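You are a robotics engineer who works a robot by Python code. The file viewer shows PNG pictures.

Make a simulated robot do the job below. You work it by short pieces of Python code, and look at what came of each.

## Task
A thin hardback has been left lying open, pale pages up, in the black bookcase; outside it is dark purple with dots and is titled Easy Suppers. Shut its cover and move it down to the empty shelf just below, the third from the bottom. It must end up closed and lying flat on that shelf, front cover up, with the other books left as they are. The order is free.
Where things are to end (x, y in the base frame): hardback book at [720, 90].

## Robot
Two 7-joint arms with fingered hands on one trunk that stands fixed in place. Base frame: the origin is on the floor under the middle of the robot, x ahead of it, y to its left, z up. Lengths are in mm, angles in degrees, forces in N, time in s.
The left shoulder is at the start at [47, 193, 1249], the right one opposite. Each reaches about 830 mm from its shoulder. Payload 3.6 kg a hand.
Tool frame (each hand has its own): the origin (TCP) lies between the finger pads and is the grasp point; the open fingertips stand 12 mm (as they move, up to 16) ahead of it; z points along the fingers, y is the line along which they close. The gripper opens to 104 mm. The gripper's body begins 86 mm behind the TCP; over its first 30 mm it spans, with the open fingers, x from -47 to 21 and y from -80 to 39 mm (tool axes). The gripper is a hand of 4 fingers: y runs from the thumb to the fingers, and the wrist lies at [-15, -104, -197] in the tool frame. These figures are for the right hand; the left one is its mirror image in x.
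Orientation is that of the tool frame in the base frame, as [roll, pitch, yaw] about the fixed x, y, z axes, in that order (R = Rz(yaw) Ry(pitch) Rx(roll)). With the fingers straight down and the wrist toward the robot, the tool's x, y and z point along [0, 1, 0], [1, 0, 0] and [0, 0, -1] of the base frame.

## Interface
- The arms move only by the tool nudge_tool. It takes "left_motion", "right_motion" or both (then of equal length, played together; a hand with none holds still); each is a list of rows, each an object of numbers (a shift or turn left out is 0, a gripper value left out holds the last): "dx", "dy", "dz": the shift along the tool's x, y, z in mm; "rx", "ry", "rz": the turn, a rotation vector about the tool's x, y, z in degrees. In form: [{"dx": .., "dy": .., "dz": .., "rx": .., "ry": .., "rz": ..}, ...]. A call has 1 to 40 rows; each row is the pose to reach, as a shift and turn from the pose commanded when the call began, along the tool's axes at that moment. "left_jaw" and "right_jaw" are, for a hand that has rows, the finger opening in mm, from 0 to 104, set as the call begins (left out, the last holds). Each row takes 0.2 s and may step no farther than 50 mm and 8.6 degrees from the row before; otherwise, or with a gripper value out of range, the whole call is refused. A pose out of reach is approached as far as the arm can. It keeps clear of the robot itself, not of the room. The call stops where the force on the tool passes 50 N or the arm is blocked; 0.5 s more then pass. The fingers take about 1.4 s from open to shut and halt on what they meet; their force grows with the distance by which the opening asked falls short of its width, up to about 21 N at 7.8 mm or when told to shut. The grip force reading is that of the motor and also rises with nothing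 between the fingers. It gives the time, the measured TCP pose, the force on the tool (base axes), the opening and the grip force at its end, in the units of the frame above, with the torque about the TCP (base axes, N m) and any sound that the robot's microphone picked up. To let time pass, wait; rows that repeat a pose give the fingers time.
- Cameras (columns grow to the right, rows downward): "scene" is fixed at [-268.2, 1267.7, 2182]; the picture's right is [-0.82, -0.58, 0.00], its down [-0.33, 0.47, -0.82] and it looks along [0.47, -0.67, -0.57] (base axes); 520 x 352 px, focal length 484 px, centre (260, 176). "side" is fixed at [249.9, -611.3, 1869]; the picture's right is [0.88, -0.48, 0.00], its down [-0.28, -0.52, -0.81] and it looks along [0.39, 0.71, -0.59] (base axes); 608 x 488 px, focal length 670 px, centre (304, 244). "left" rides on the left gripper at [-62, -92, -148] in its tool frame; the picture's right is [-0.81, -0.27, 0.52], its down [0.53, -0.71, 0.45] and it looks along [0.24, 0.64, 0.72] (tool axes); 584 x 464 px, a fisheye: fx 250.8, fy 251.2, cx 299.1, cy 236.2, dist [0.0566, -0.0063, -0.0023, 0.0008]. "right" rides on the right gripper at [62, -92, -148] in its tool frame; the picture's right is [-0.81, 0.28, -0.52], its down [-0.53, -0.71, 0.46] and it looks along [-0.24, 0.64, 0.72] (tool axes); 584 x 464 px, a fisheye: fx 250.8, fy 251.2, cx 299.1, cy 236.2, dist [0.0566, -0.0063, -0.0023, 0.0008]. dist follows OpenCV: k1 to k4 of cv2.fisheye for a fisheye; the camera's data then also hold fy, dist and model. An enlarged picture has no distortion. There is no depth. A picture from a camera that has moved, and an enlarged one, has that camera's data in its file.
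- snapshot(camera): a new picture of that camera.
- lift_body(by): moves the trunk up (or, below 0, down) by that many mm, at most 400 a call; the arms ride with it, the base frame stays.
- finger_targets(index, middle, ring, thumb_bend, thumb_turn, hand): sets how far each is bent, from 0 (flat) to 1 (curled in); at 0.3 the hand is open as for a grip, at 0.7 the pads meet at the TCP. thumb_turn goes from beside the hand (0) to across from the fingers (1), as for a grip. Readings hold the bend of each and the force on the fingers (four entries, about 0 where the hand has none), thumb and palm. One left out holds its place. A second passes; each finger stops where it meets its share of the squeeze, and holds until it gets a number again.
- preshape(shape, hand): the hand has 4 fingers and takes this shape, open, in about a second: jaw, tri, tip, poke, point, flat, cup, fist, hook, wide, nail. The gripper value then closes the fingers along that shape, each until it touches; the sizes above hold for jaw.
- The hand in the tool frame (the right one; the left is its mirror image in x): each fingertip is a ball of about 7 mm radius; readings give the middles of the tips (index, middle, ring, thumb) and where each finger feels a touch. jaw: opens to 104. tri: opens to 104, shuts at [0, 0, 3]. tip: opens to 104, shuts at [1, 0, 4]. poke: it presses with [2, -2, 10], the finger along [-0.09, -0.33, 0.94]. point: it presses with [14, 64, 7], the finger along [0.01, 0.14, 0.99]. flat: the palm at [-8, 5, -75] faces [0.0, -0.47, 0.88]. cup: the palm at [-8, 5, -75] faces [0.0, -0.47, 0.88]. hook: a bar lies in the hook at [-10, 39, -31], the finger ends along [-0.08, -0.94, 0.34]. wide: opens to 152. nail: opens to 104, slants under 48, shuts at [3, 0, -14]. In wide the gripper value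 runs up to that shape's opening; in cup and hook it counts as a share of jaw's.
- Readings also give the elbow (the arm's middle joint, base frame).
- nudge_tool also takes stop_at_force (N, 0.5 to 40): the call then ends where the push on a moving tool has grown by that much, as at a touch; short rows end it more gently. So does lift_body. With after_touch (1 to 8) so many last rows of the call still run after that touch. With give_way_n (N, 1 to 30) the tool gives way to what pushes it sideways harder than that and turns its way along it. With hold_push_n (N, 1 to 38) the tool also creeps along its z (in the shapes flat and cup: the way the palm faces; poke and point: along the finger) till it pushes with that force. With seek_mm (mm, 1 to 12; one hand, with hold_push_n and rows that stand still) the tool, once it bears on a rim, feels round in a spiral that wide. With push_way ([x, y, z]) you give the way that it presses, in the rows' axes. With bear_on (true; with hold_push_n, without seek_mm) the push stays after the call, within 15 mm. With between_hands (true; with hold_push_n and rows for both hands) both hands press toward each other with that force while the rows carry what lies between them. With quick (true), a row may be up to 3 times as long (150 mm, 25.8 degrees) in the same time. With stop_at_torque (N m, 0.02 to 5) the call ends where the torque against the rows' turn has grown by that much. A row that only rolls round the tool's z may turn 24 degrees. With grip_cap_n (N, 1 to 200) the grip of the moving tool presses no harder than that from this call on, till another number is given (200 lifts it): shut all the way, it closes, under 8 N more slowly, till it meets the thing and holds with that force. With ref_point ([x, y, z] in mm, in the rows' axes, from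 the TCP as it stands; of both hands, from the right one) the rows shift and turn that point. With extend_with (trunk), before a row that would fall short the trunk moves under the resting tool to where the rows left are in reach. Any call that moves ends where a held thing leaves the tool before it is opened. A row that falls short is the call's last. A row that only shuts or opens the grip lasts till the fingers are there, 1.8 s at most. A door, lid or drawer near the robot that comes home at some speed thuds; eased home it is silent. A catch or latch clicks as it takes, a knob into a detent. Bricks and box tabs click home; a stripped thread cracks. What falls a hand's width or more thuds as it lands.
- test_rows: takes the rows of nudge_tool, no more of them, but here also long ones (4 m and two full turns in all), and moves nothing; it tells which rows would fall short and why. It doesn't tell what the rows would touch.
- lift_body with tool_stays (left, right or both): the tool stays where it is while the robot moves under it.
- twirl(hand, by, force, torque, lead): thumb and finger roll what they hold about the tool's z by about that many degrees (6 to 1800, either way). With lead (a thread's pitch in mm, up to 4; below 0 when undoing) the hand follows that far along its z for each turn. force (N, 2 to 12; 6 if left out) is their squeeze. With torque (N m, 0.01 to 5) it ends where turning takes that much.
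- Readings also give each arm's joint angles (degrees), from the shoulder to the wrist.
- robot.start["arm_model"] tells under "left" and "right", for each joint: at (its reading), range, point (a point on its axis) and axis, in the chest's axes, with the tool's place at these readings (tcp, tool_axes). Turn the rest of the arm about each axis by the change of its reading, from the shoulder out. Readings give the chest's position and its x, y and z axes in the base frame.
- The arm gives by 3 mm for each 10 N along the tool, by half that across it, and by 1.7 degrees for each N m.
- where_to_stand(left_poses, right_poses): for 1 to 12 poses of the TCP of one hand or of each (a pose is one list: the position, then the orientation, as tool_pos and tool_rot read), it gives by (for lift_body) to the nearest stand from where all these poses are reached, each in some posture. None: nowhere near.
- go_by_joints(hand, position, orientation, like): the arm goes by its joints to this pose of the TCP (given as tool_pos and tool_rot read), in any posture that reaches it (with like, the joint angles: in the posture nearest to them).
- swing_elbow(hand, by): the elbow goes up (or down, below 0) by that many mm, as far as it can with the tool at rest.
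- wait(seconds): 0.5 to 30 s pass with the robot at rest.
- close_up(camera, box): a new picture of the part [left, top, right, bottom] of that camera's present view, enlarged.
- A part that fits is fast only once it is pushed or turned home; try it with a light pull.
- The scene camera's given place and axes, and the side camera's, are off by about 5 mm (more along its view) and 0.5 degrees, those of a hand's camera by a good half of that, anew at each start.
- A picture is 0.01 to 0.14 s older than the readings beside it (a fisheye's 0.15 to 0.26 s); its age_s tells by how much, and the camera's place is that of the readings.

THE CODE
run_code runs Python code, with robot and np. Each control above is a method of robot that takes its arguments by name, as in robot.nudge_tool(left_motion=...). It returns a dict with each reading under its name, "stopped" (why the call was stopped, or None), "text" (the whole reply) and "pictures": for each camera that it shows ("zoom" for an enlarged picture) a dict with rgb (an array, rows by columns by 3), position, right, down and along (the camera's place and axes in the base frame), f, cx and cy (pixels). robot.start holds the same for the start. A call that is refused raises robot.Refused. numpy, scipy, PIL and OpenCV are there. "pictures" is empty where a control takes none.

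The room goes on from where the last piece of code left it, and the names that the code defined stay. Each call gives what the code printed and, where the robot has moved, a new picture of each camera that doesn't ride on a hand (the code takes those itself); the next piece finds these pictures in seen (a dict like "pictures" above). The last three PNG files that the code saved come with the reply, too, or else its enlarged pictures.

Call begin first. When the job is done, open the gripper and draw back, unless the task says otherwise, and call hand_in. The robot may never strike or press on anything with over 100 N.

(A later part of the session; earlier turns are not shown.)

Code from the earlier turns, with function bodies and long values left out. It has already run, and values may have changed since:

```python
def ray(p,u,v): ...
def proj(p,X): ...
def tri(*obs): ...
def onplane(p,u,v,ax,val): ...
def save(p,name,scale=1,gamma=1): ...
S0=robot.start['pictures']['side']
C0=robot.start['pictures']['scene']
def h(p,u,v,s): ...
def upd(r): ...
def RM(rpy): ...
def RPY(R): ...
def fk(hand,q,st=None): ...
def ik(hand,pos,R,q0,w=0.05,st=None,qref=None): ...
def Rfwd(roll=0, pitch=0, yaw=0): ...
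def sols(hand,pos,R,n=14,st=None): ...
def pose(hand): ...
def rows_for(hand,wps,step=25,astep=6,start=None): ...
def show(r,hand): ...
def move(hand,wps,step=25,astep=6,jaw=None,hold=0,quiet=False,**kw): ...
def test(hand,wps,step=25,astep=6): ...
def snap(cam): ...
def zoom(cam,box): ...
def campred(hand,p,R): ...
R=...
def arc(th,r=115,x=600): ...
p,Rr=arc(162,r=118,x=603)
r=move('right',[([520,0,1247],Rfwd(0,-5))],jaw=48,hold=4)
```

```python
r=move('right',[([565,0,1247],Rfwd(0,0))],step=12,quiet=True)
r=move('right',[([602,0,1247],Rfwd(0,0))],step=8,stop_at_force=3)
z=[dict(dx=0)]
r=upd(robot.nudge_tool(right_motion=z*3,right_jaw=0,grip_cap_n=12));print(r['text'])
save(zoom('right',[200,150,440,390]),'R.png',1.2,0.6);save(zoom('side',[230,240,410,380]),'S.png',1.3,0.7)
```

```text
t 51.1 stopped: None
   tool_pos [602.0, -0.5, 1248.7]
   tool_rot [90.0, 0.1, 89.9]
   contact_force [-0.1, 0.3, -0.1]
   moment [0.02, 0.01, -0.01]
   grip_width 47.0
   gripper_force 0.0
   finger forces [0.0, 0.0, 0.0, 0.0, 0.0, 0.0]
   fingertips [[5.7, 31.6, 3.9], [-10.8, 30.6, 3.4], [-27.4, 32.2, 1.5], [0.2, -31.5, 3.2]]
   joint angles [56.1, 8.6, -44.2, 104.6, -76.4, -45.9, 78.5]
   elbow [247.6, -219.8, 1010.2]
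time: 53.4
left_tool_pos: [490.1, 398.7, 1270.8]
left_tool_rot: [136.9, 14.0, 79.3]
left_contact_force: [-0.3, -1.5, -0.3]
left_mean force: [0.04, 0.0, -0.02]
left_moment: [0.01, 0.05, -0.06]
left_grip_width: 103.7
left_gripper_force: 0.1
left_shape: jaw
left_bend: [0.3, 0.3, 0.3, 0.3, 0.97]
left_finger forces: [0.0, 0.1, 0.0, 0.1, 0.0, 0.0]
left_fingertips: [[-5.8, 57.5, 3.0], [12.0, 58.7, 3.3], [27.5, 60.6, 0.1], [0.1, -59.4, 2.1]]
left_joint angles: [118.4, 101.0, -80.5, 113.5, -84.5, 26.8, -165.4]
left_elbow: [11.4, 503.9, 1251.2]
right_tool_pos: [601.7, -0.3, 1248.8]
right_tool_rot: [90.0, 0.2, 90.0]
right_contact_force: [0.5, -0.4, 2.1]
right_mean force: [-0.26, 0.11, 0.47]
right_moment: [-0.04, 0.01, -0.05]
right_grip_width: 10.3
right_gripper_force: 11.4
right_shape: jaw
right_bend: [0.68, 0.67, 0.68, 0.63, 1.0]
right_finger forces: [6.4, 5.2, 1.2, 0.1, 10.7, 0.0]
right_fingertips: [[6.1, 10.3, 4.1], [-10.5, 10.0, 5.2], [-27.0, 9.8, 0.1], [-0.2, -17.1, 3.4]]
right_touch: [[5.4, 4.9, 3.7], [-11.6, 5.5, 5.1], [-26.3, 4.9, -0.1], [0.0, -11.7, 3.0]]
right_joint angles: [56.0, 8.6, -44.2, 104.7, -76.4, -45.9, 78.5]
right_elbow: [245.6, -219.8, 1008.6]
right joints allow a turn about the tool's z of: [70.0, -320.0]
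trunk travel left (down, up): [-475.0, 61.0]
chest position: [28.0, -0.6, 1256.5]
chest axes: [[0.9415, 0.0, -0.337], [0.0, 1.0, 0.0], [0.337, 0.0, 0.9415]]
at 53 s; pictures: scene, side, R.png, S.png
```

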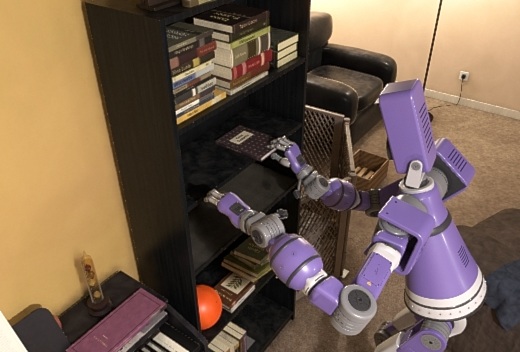

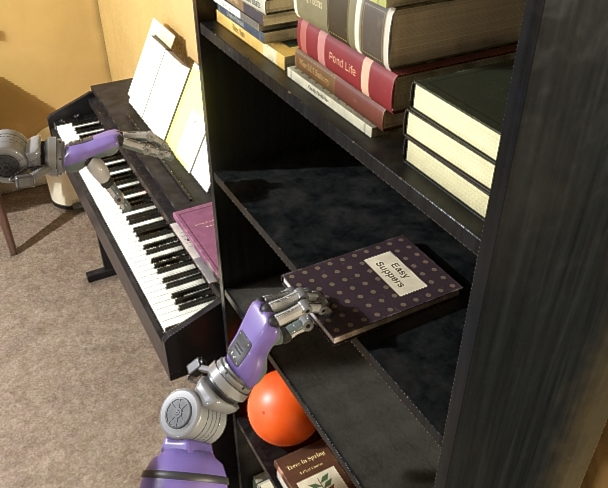

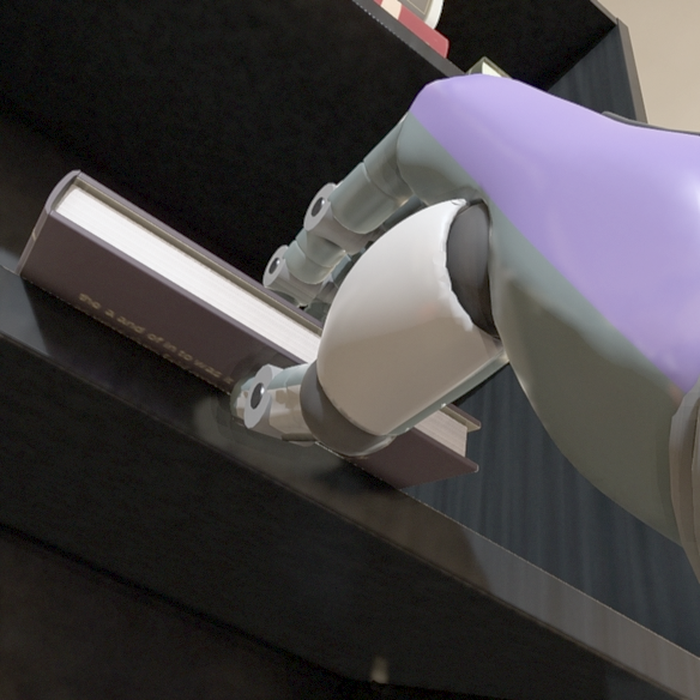

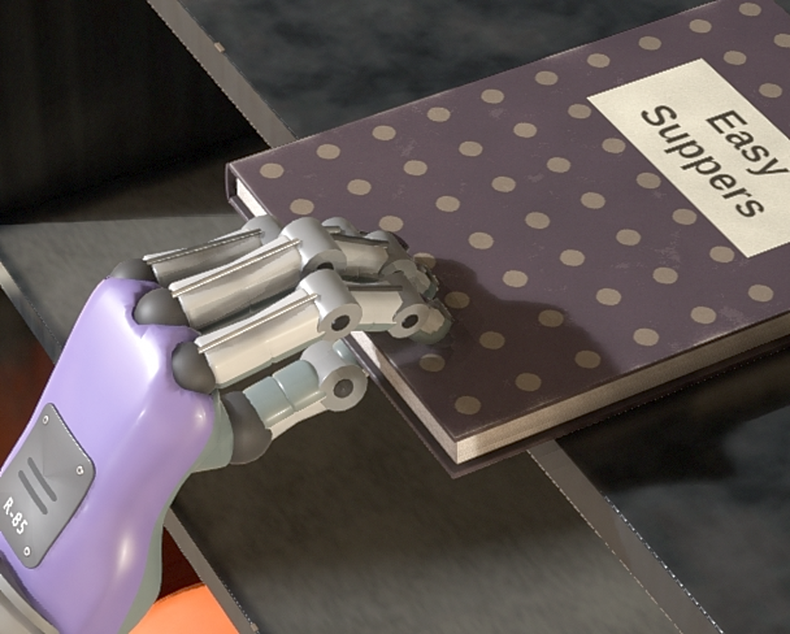

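```python
r=upd(robot.nudge_tool(right_motion=[dict(dz=-4*i) for i in range(1,13)]+[dict(dz=-48)]*2));show(r,'right');print(r['right_mean force'],r['right_touch'])
zs=zoom('side',[220,220,480,390]);save(zs,'S.png',1.5,0.6)
zc=zoom('scene',[190,110,310,200]);save(zc,'C.png',1.5,0.6)
save(zoom('right',[200,150,440,390]),'R.png',1.2,0.6)
```

```text
t 56.3 stopped: None
   tool_pos [553.3, 0.3, 1247.7]
   tool_rot [89.9, 0.4, 90.2]
   contact_force [0.7, 0.2, 0.9]
   moment [0.01, -0.01, 0.03]
   grip_width 8.2
   gripper_force 12.7
   finger forces [6.6, 5.6, 1.1, 0.0, 11.8, 0.0]
   fingertips [[6.4, 8.8, 3.8], [-12.4, 10.2, 4.3], [-27.0, 9.8, 0.1], [-0.2, -17.1, 3.4]]
   joint angles [53.2, 12.1, -48.8, 114.9, -73.8, -52.1, 72.7]
   elbow [231.9, -236.2, 1000.6]
[1.32, -0.17, 1.45] [[6.6, 5.2, 4.1], [-12.0, 4.9, 5.0], [-26.7, 5.2, 0.5], [0.7, -12.6, 3.0]]
at 56 s; pictures: scene, side, S.png, C.png, R.png
```

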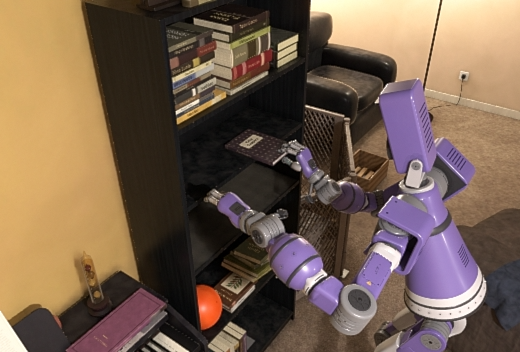

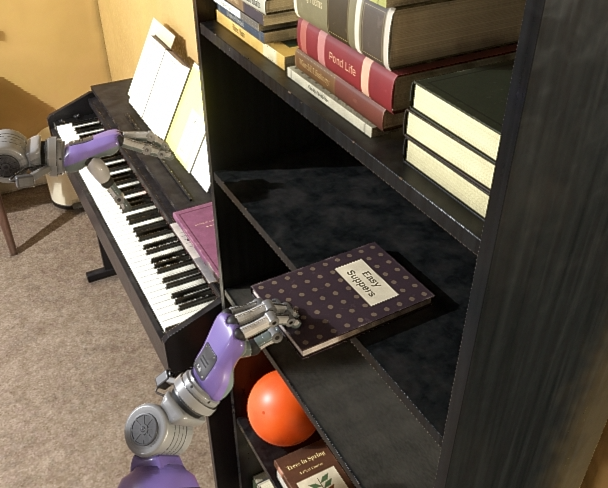

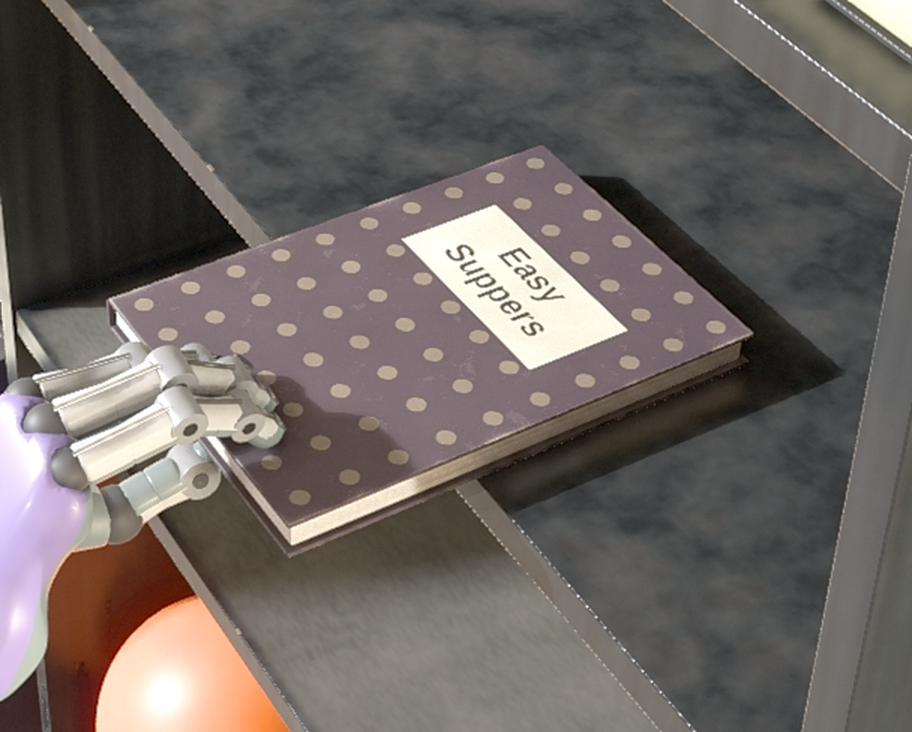

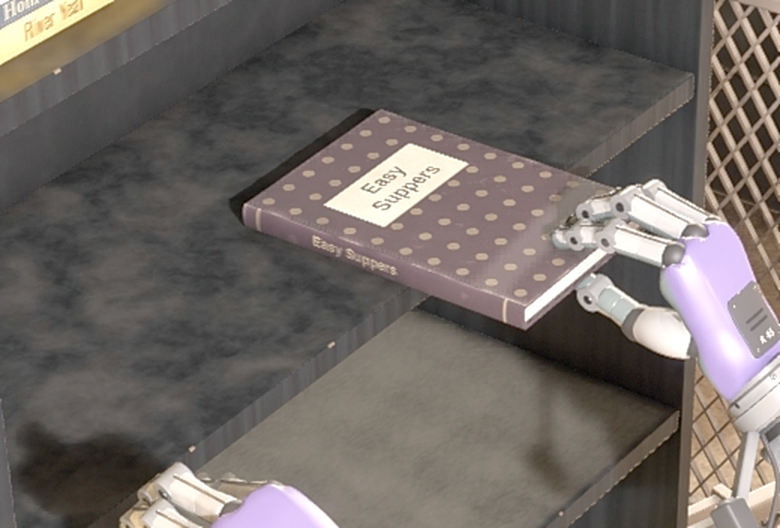

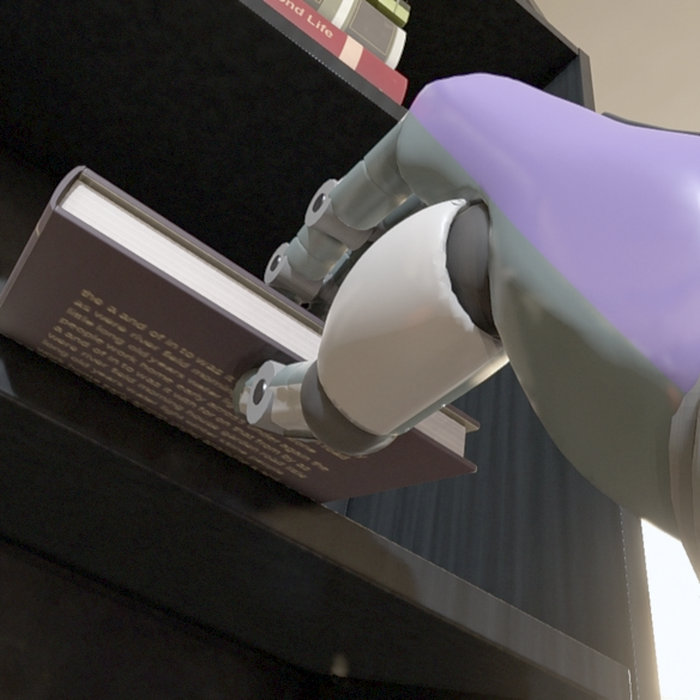

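```python
r=upd(robot.nudge_tool(right_motion=[dict(dx=0)]*4,right_jaw=44))
r=move('right',[([570,1,1246],Rfwd(0,-8))],step=6,astep=3,quiet=True)
r=move('right',[([599,1,1246],Rfwd(0,-8))],step=6,stop_at_force=2.5)
zs2=zoom('side',[220,220,480,390]);save(zs2,'S.png',1.5,0.6)
zc=zoom('scene',[190,110,310,200]);save(zc,'C.png',1.5,0.6)
save(zoom('right',[160,130,440,410]),'R.png',1.2,0.6)
```

```text
t 61.1 stopped: None
   tool_pos [600.1, 0.7, 1246.2]
   tool_rot [82.2, 0.1, 89.9]
   contact_force [0.2, 0.4, -0.3]
   moment [0.03, 0.01, -0.01]
   grip_width 43.2
   gripper_force 0.0
   finger forces [0.0, 0.1, 0.0, 0.0, 0.1, 0.1]
   fingertips [[5.5, 29.7, 4.5], [-9.8, 28.9, 3.6], [-28.7, 29.9, -0.4], [-0.4, -30.8, 3.2]]
   joint angles [58.5, 11.6, -49.8, 98.9, -90.2, -50.6, 94.7]
   elbow [257.7, -232.8, 1019.7]
at 61 s; pictures: scene, side, S.png, C.png, R.png
```

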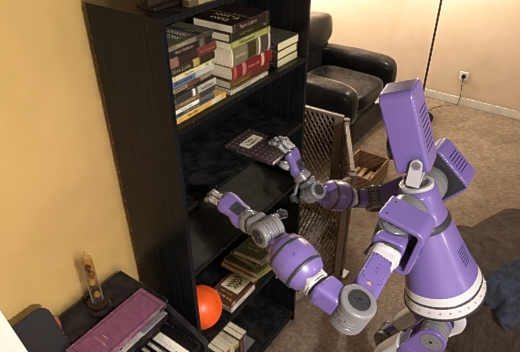

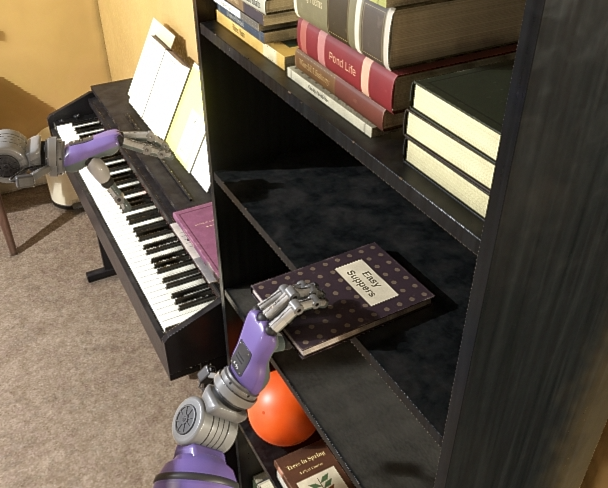

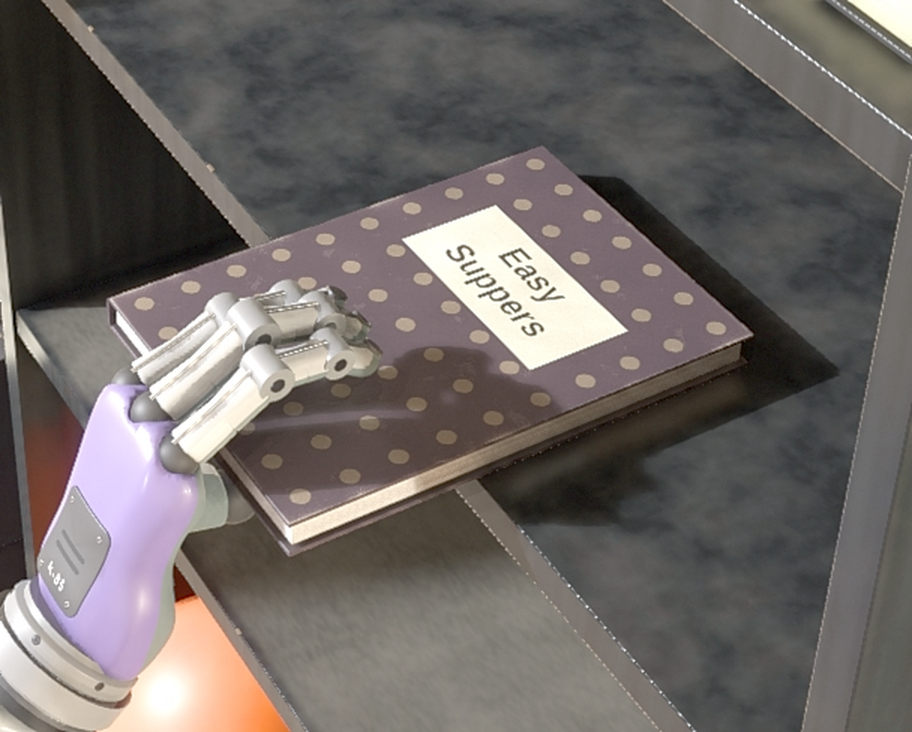

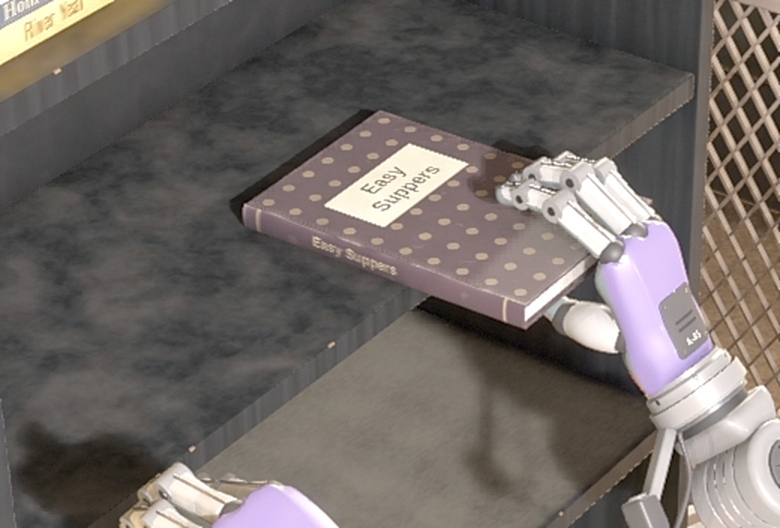

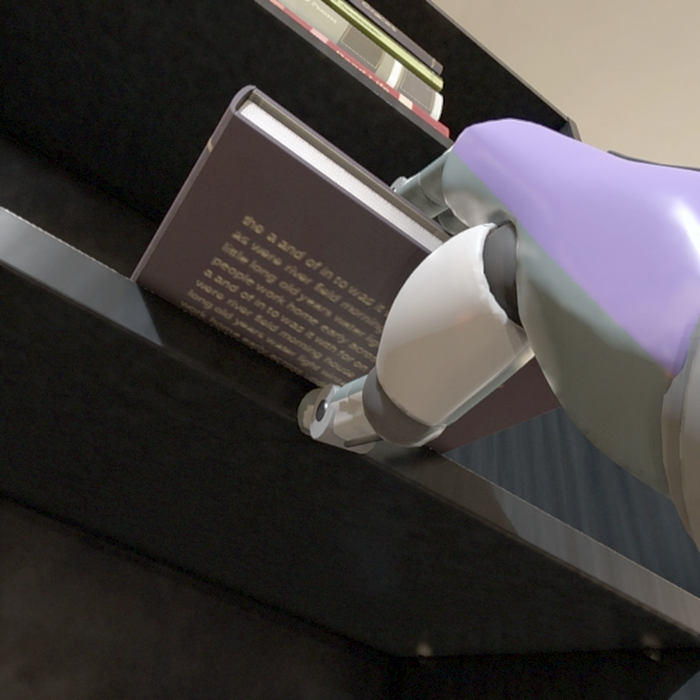

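```python
r=upd(robot.nudge_tool(right_motion=[dict(dx=0)]*4,right_jaw=0,grip_cap_n=200));show(r,'right');print(r['right_mean force'],r['right_touch'])
p,Rr=pose('right')
r=move('right',[(p+[0,0,18],Rr)],step=3,hold=4);print(r['right_mean force'],r['right_touch'])
zs2=zoom('side',[220,220,480,390]);save(zs2,'S.png',1.5,0.6)
save(zoom('left',[420,120,584,240]),'L.png',1.3,0.6)
save(zoom('right',[160,130,440,410]),'R.png',1.2,0.6)
```

```text
t 63.1 stopped: None
   tool_pos [599.7, 0.8, 1246.4]
   tool_rot [82.1, 0.3, 90.0]
   contact_force [-0.8, 0.4, 1.4]
   moment [-0.14, 0.05, 0.03]
   grip_width 8.4
   gripper_force 20.9
   finger forces [11.9, 5.4, 4.8, 0.0, 20.9, 0.0]
   fingertips [[4.1, 10.8, 4.4], [-11.3, 11.4, 4.3], [-27.9, 12.5, 1.0], [0.0, -15.2, 3.1]]
   joint angles [58.5, 11.7, -49.8, 99.1, -90.0, -50.4, 94.4]
   elbow [257.7, -232.8, 1019.7]
[-0.09, -0.08, 0.14] [[5.7, 6.8, 4.5], [-10.7, 7.1, 2.9], [-27.8, 7.0, 0.2], [-0.6, -10.8, 4.0]]
t 65.3 stopped: None
   tool_pos [600.1, -0.4, 1262.4]
   tool_rot [82.5, 0.1, 89.8]
   contact_force [0.6, 0.6, -3.7]
   moment [-0.02, 0.18, -0.01]
   grip_width 7.8
   gripper_force 21.3
   finger forces [12.7, 4.4, 3.2, 0.0, 24.0, 0.0]
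   fingertips [[4.1, 10.8, 4.4], [-11.1, 11.8, 5.1], [-27.9, 10.3, -0.6], [-0.4, -15.8, 2.8]]
   joint angles [60.0, 11.7, -49.2, 100.8, -86.2, -49.9, 90.9]
   elbow [262.2, -236.4, 1024.8]
[-0.19, -0.09, -3.55] [[5.2, 7.0, 3.6], [-10.4, 6.9, 3.5], [-28.7, 5.3, -0.5], [0.4, -11.2, 3.6]]
at 65 s; pictures: scene, side, S.png, L.png, R.png
```

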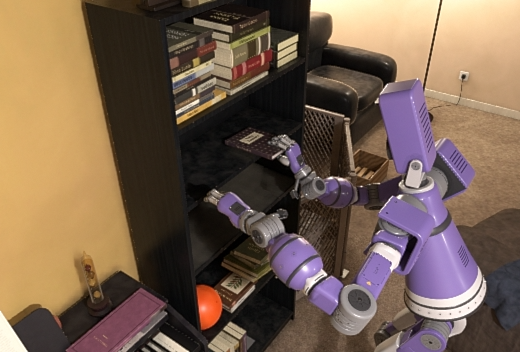

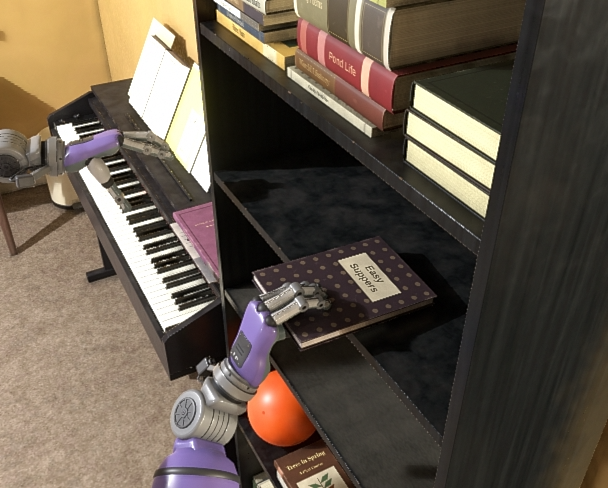

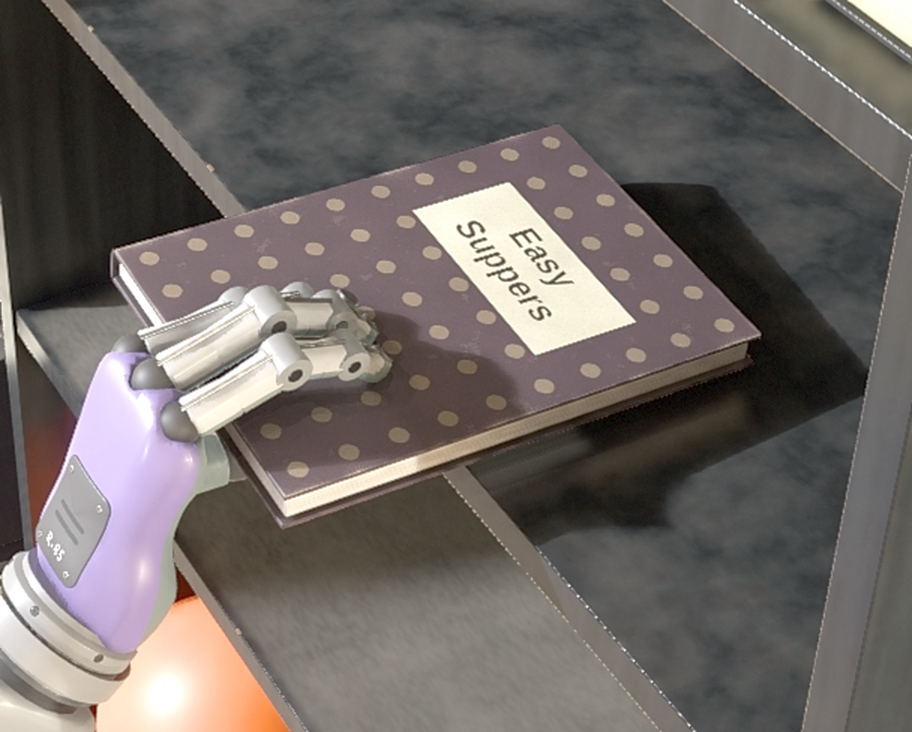

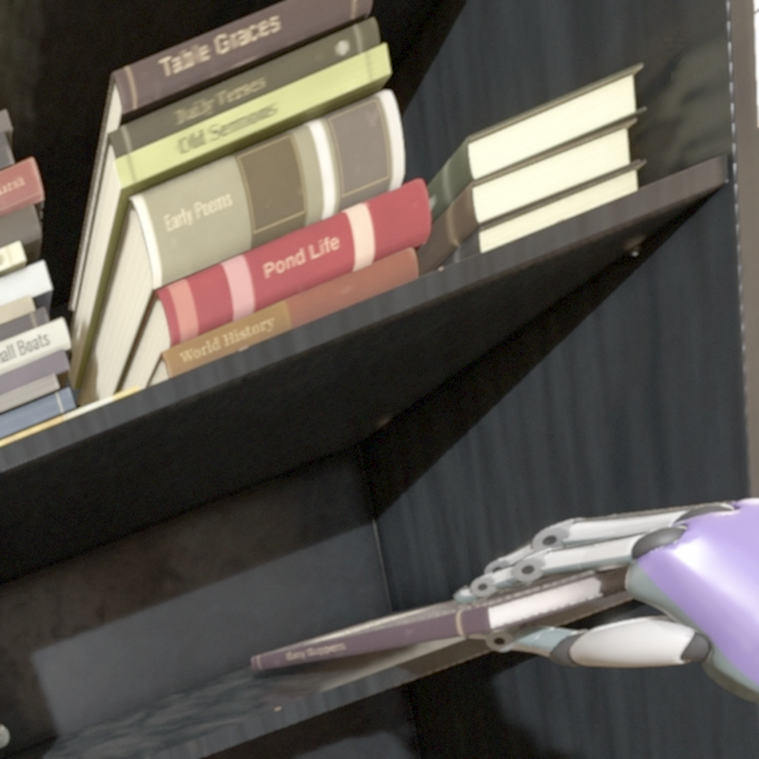

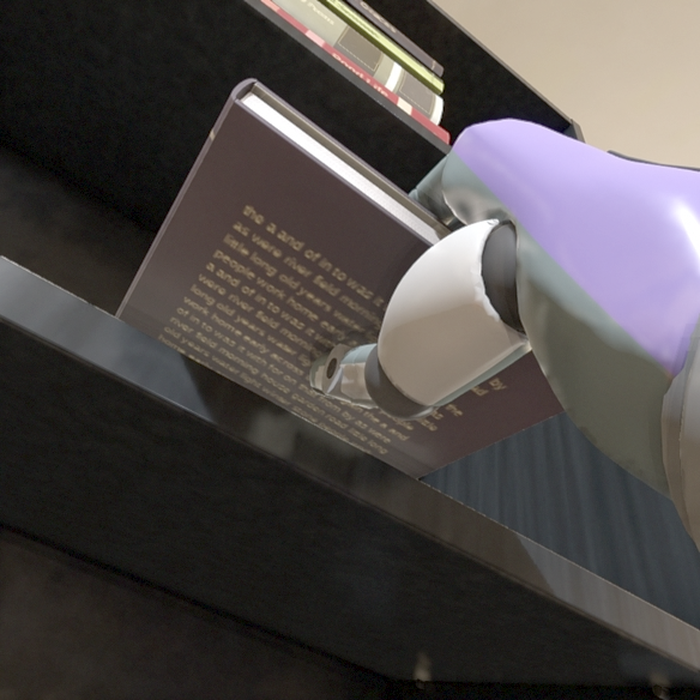

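```python
p,Rr=pose('right')
r=move('right',[(p+[0,0,20],Rr)],step=4,hold=4);print(r['right_mean force'],r['right_touch'])
za=zoom('side',[220,220,480,390]);save(za,'S1.png',1.5,0.6)
r=upd(robot.wait(seconds=3));show(r,'right')
zb=zoom('side',[220,220,480,390]);save(zb,'S2.png',1.5,0.6)
zc=zoom('scene',[190,110,310,200]);save(zc,'C.png',1.5,0.6)
```

```text
t 67.2 stopped: None
   tool_pos [600.6, 0.3, 1282.3]
   tool_rot [82.1, 0.3, 89.9]
   contact_force [-0.8, 1.0, -2.8]
   moment [-0.01, 0.17, 0.01]
   grip_width 7.7
   gripper_force 21.1
   finger forces [12.7, 4.6, 3.3, 0.0, 24.2, 0.1]
   fingertips [[4.1, 10.8, 4.4], [-11.1, 11.8, 5.1], [-27.9, 10.3, -0.6], [-0.4, -15.8, 2.8]]
   joint angles [61.5, 10.9, -47.9, 101.8, -83.5, -48.6, 87.6]
   elbow [270.7, -227.1, 1033.4]
[-0.05, 0.06, -3.61] [[5.0, 7.4, 4.1], [-9.9, 6.5, 2.8], [-27.5, 5.1, -1.1], [0.4, -10.3, 4.4]]
t 70.2 stopped: None
   tool_pos [599.8, 0.9, 1284.2]
   tool_rot [82.1, 0.3, 89.9]
   contact_force [-1.0, -0.4, -3.1]
   moment [-0.01, 0.16, 0.01]
   grip_width 6.8
   gripper_force 20.8
   finger forces [11.7, 4.9, 4.2, 0.0, 24.2, 0.1]
   fingertips [[7.3, 10.9, 4.8], [-11.1, 11.8, 5.1], [-26.8, 10.9, 0.1], [-0.4, -15.8, 2.8]]
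   joint angles [61.5, 10.9, -47.9, 101.9, -83.4, -48.6, 87.4]
   elbow [268.1, -229.2, 1034.0]
at 70 s; pictures: scene, side, S1.png, S2.png, C.png
```

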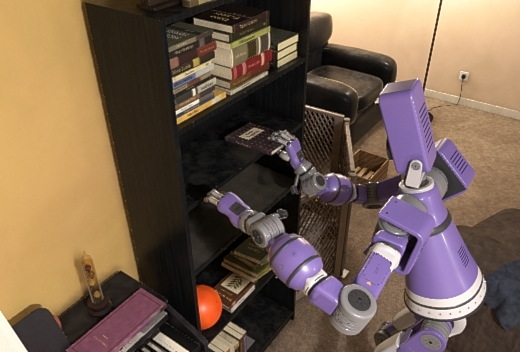

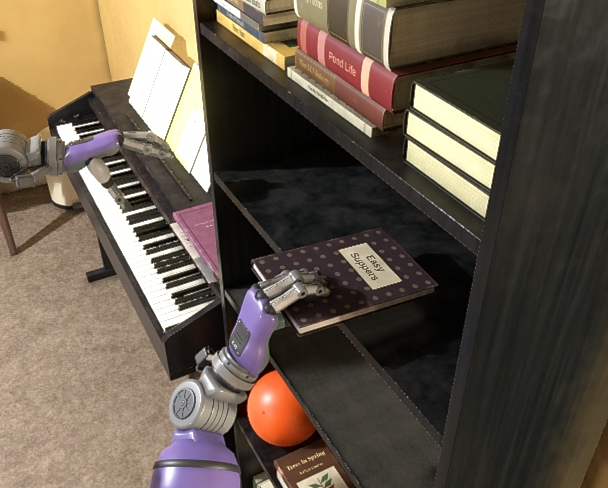

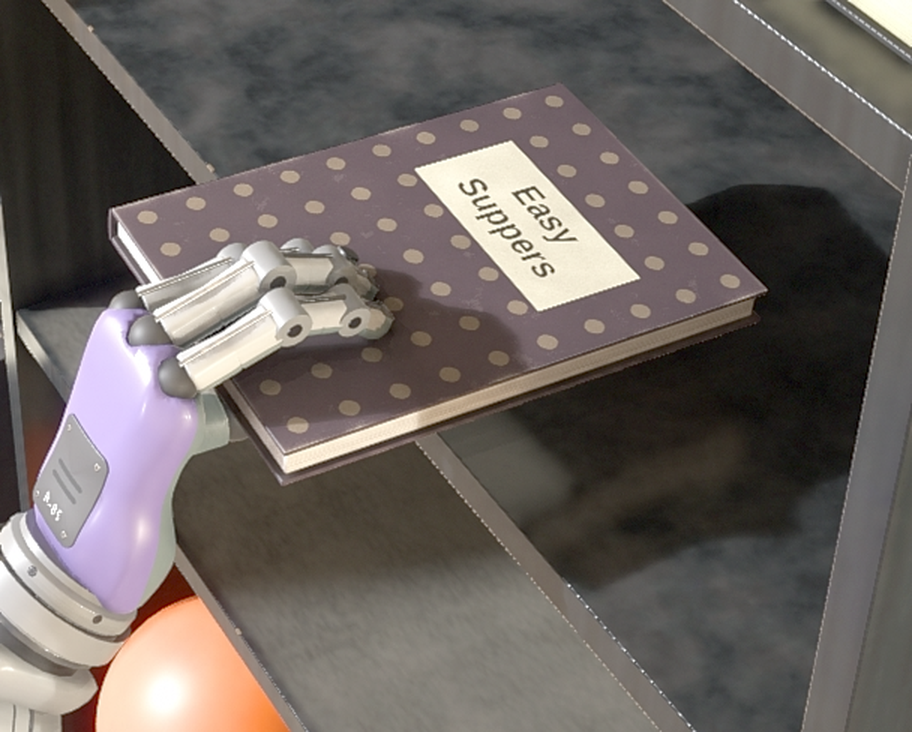

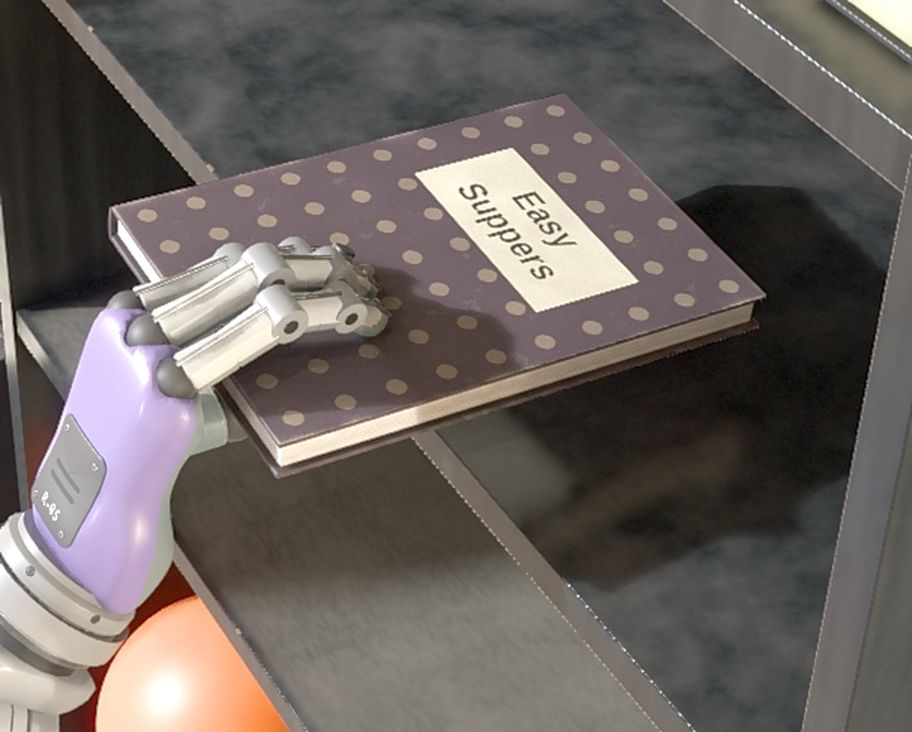

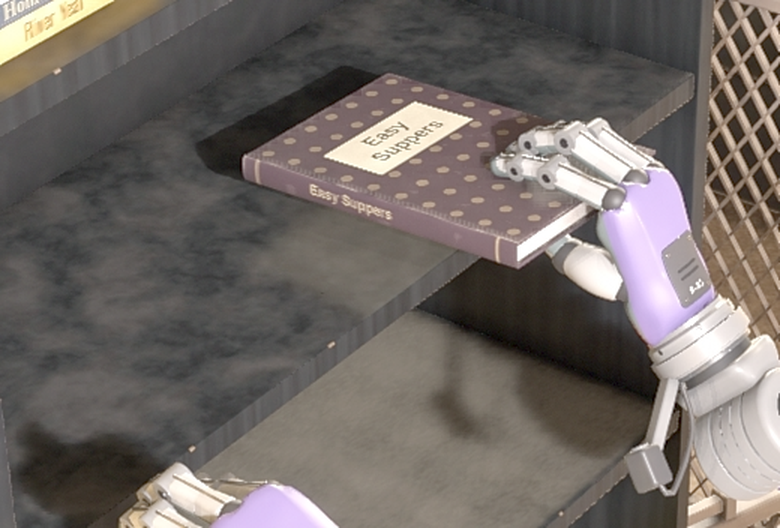

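```python
p,Rr=pose('right')
r=move('right',[([596,1,1284],Rfwd(0,-22))],step=4,astep=2,hold=3);print(r['right_mean force'],r['right_touch'])
za=zoom('side',[220,190,480,360]);save(za,'S1.png',1.5,0.6)
r=upd(robot.wait(seconds=5));show(r,'right')
zb=zoom('side',[220,190,480,360]);save(zb,'S2.png',1.5,0.6)
save(zoom('left',[440,110,584,230]),'L.png',1.3,0.6)
print('piano',tri(h(S0,329,668,2),h(R,82*1+0,317,1.5)), tri(h(S0,346,427,2),h(R,37,207,1.5)))
ps=[[440,87,1000]+list(RPY(Rfwd(0,-22))),[600,87,975]+list(RPY(Rfwd(0,-15))),[620,87,965]+list(RPY(Rfwd(0,0)))]
print(robot.where_to_stand(right_poses=[[float(x) for x in q] for q in ps])['text'])
```

```text
t 72.5 stopped: None
   tool_pos [595.1, -0.8, 1281.7]
   tool_rot [68.0, -0.3, 90.2]
   contact_force [-0.2, 0.6, -3.3]
   moment [-0.05, 0.18, -0.01]
   grip_width 6.8
   gripper_force 20.9
   finger forces [11.8, 4.9, 4.1, 0.0, 24.5, 0.0]
   fingertips [[7.3, 10.9, 4.8], [-11.1, 11.8, 5.1], [-26.8, 10.9, 0.1], [-0.3, -15.3, 3.3]]
   joint angles [65.1, 12.6, -54.2, 90.7, -105.1, -58.1, 110.8]
   elbow [277.1, -238.7, 1044.9]
[-0.43, 0.27, -3.76] [[6.6, 7.2, 3.8], [-11.3, 6.3, 3.0], [-27.4, 5.8, -0.6], [-0.3, -11.0, 3.8]]
t 77.5 stopped: None
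   tool_pos [595.0, -0.7, 1281.7]
   tool_rot [68.0, -0.3, 90.2]
   contact_force [-0.4, 1.0, -4.2]
   moment [0.0, 0.19, 0.0]
   grip_width 8.4
   gripper_force 21.2
   finger forces [12.2, 5.0, 3.4, 0.1, 24.3, 0.0]
   fingertips [[6.0, 11.1, 5.1], [-9.9, 10.9, 3.8], [-26.9, 11.4, -0.8], [-0.1, -15.8, 3.7]]
   joint angles [65.1, 12.6, -54.1, 90.7, -105.1, -58.0, 110.8]
   elbow [277.1, -238.7, 1044.9]
Traceback (most recent call last):
  File "code23", line 8, in <module>
    print('piano',tri(h(S0,329,668,2),h(R,82*1+0,317,1.5)), tri(h(S0,346,427,2),h(R,37,207,1.5)))
                  ~~~^^^^^^^^^^^^^^^^^^^^^^^^^^^^^^^^^^^^^
  File "code2", line 25, in tri
    o,d=ray(p,u,v);M=np.eye(3)-np.outer(d,d);A+=M;b+=M@o;rs.append((o,M))
        ~~~^^^^^^^
  File "code2", line 7, in ray
    if p.get('model')=='fisheye':
       ^^^^^
AttributeError: 'numpy.ndarray' object has no attribute 'get'
at 78 s; pictures: scene, side, S1.png, S2.png, L.png
```

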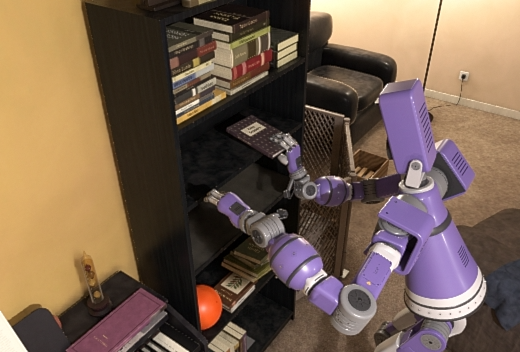

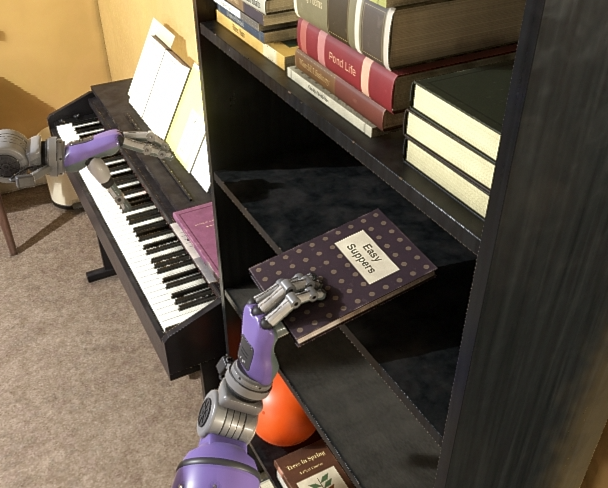

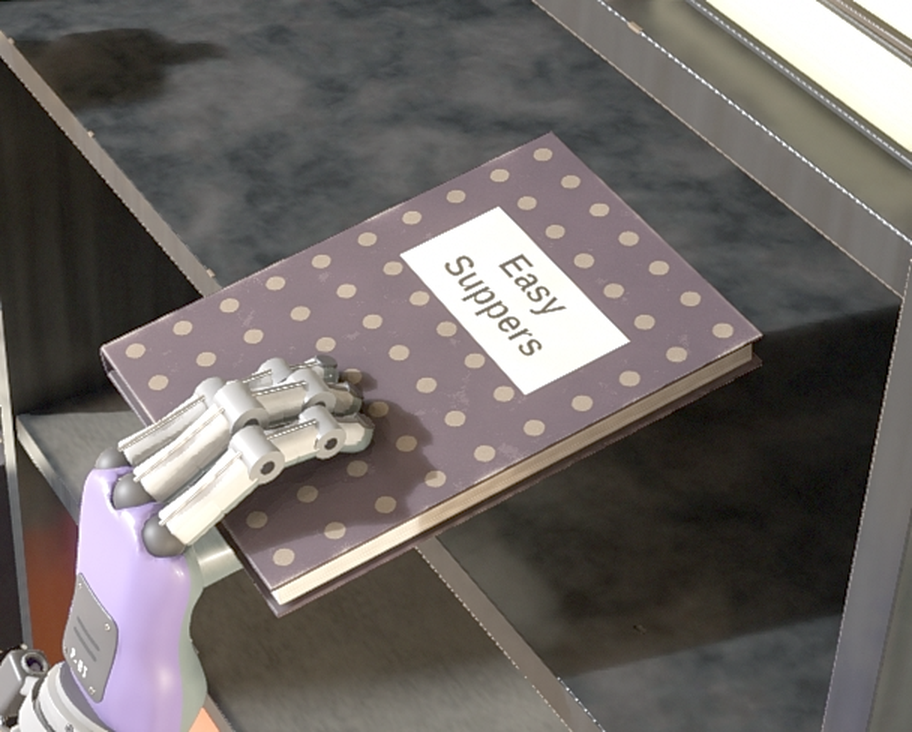

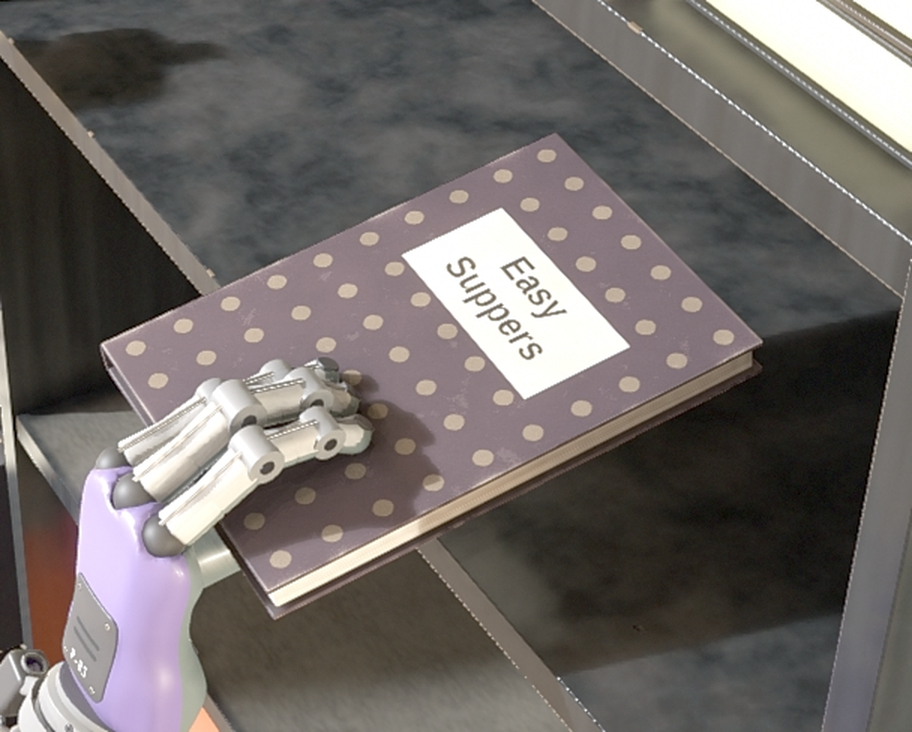

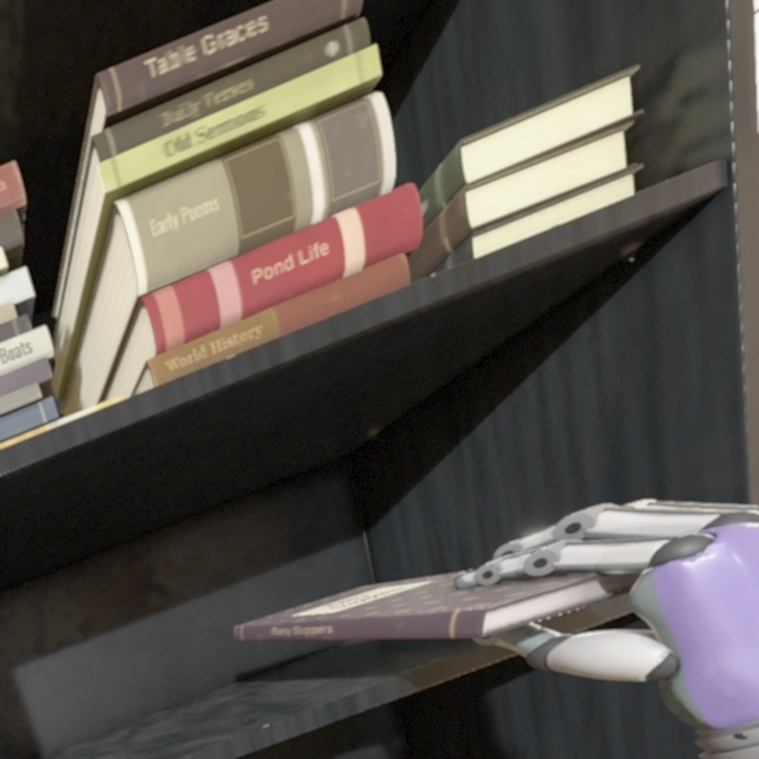

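```python
print('piano',tri(h(S0,346,427,2),h(C0,277,577,2)))
for zz in(750,850): print(onplane(S0,329/2,668/2,2,zz),onplane(S0,346/2,427/2,2,zz),onplane(S0,155,25,1,900))
ps=[[440,87,1010]+list(RPY(Rfwd(0,-22))),[600,87,975]+list(RPY(Rfwd(0,-15))),[620,87,965]+list(RPY(Rfwd(0,0)))]
print(robot.where_to_stand(right_poses=[[float(x) for x in q] for q in ps])['text'])
test('right',[([440,0,1284],Rfwd(0,-22)),([440,40,1180],Rfwd(0,-22)),([440,85,1030],Rfwd(0,-22))],step=20)
```

```text
piano (array([ 609.2,  648.5, 1041.2]), [19.7, 19.7])
[513.7 576.4 750. ] [ 707.9 1065.3  750. ] [ 681.1  900.  1370.8]
[490.1 470.3 850. ] [666.9 915.5 850. ] [ 681.1  900.  1370.8]
by: -200.0
every row is in reach
right fingertips at the last pose, as now bent (base frame): [[441.0, 92.0, 1044.0], [440.0, 76.0, 1043.0], [436.0, 59.0, 1041.0], [450.0, 85.0, 1018.0]]
at 78 s; pictures: scene, side
```

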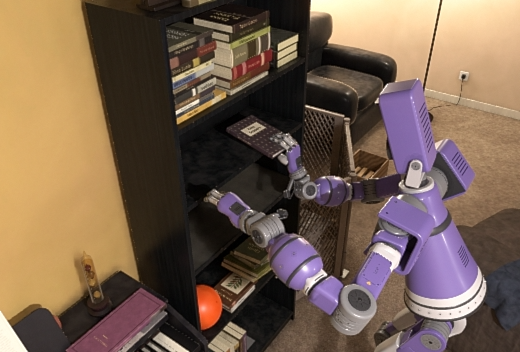

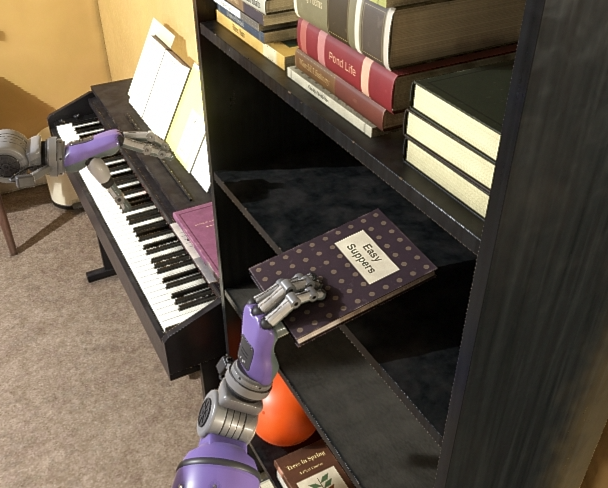

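```python
r=move('right',[([585,0,1284],Rfwd(0,-22))]+[([450,0,1284],Rfwd(0,-22))]+[([438,0,1284],Rfwd(0,-22))],step=12,hold=2);print(r['right_mean force'])
zb=zoom('side',[130,220,430,420]);save(zb,'S2.png',1.5,0.6)
L=snap('left');save(L,'L.png',1.5,0.6);R_=snap('right');save(R_,'R.png',1.5,0.6)
```

```text
t 80.9 stopped: None
   tool_pos [439.0, 0.1, 1286.5]
   tool_rot [68.1, 0.1, 90.2]
   contact_force [0.6, 0.1, -3.6]
   moment [-0.02, 0.15, -0.02]
   grip_width 8.3
   gripper_force 21.5
   finger forces [12.6, 5.1, 2.5, 0.1, 23.7, 0.1]
   fingertips [[4.4, 10.6, 3.8], [-9.9, 10.9, 3.8], [-28.0, 10.6, -0.8], [-1.2, -16.1, 1.9]]
   joint angles [48.3, 17.0, -57.3, 124.2, -104.3, -56.1, 85.8]
   elbow [208.6, -263.0, 989.1]
[-0.65, 0.1, -3.39]
at 81 s; pictures: scene, side, S2.png, L.png, R.png
```

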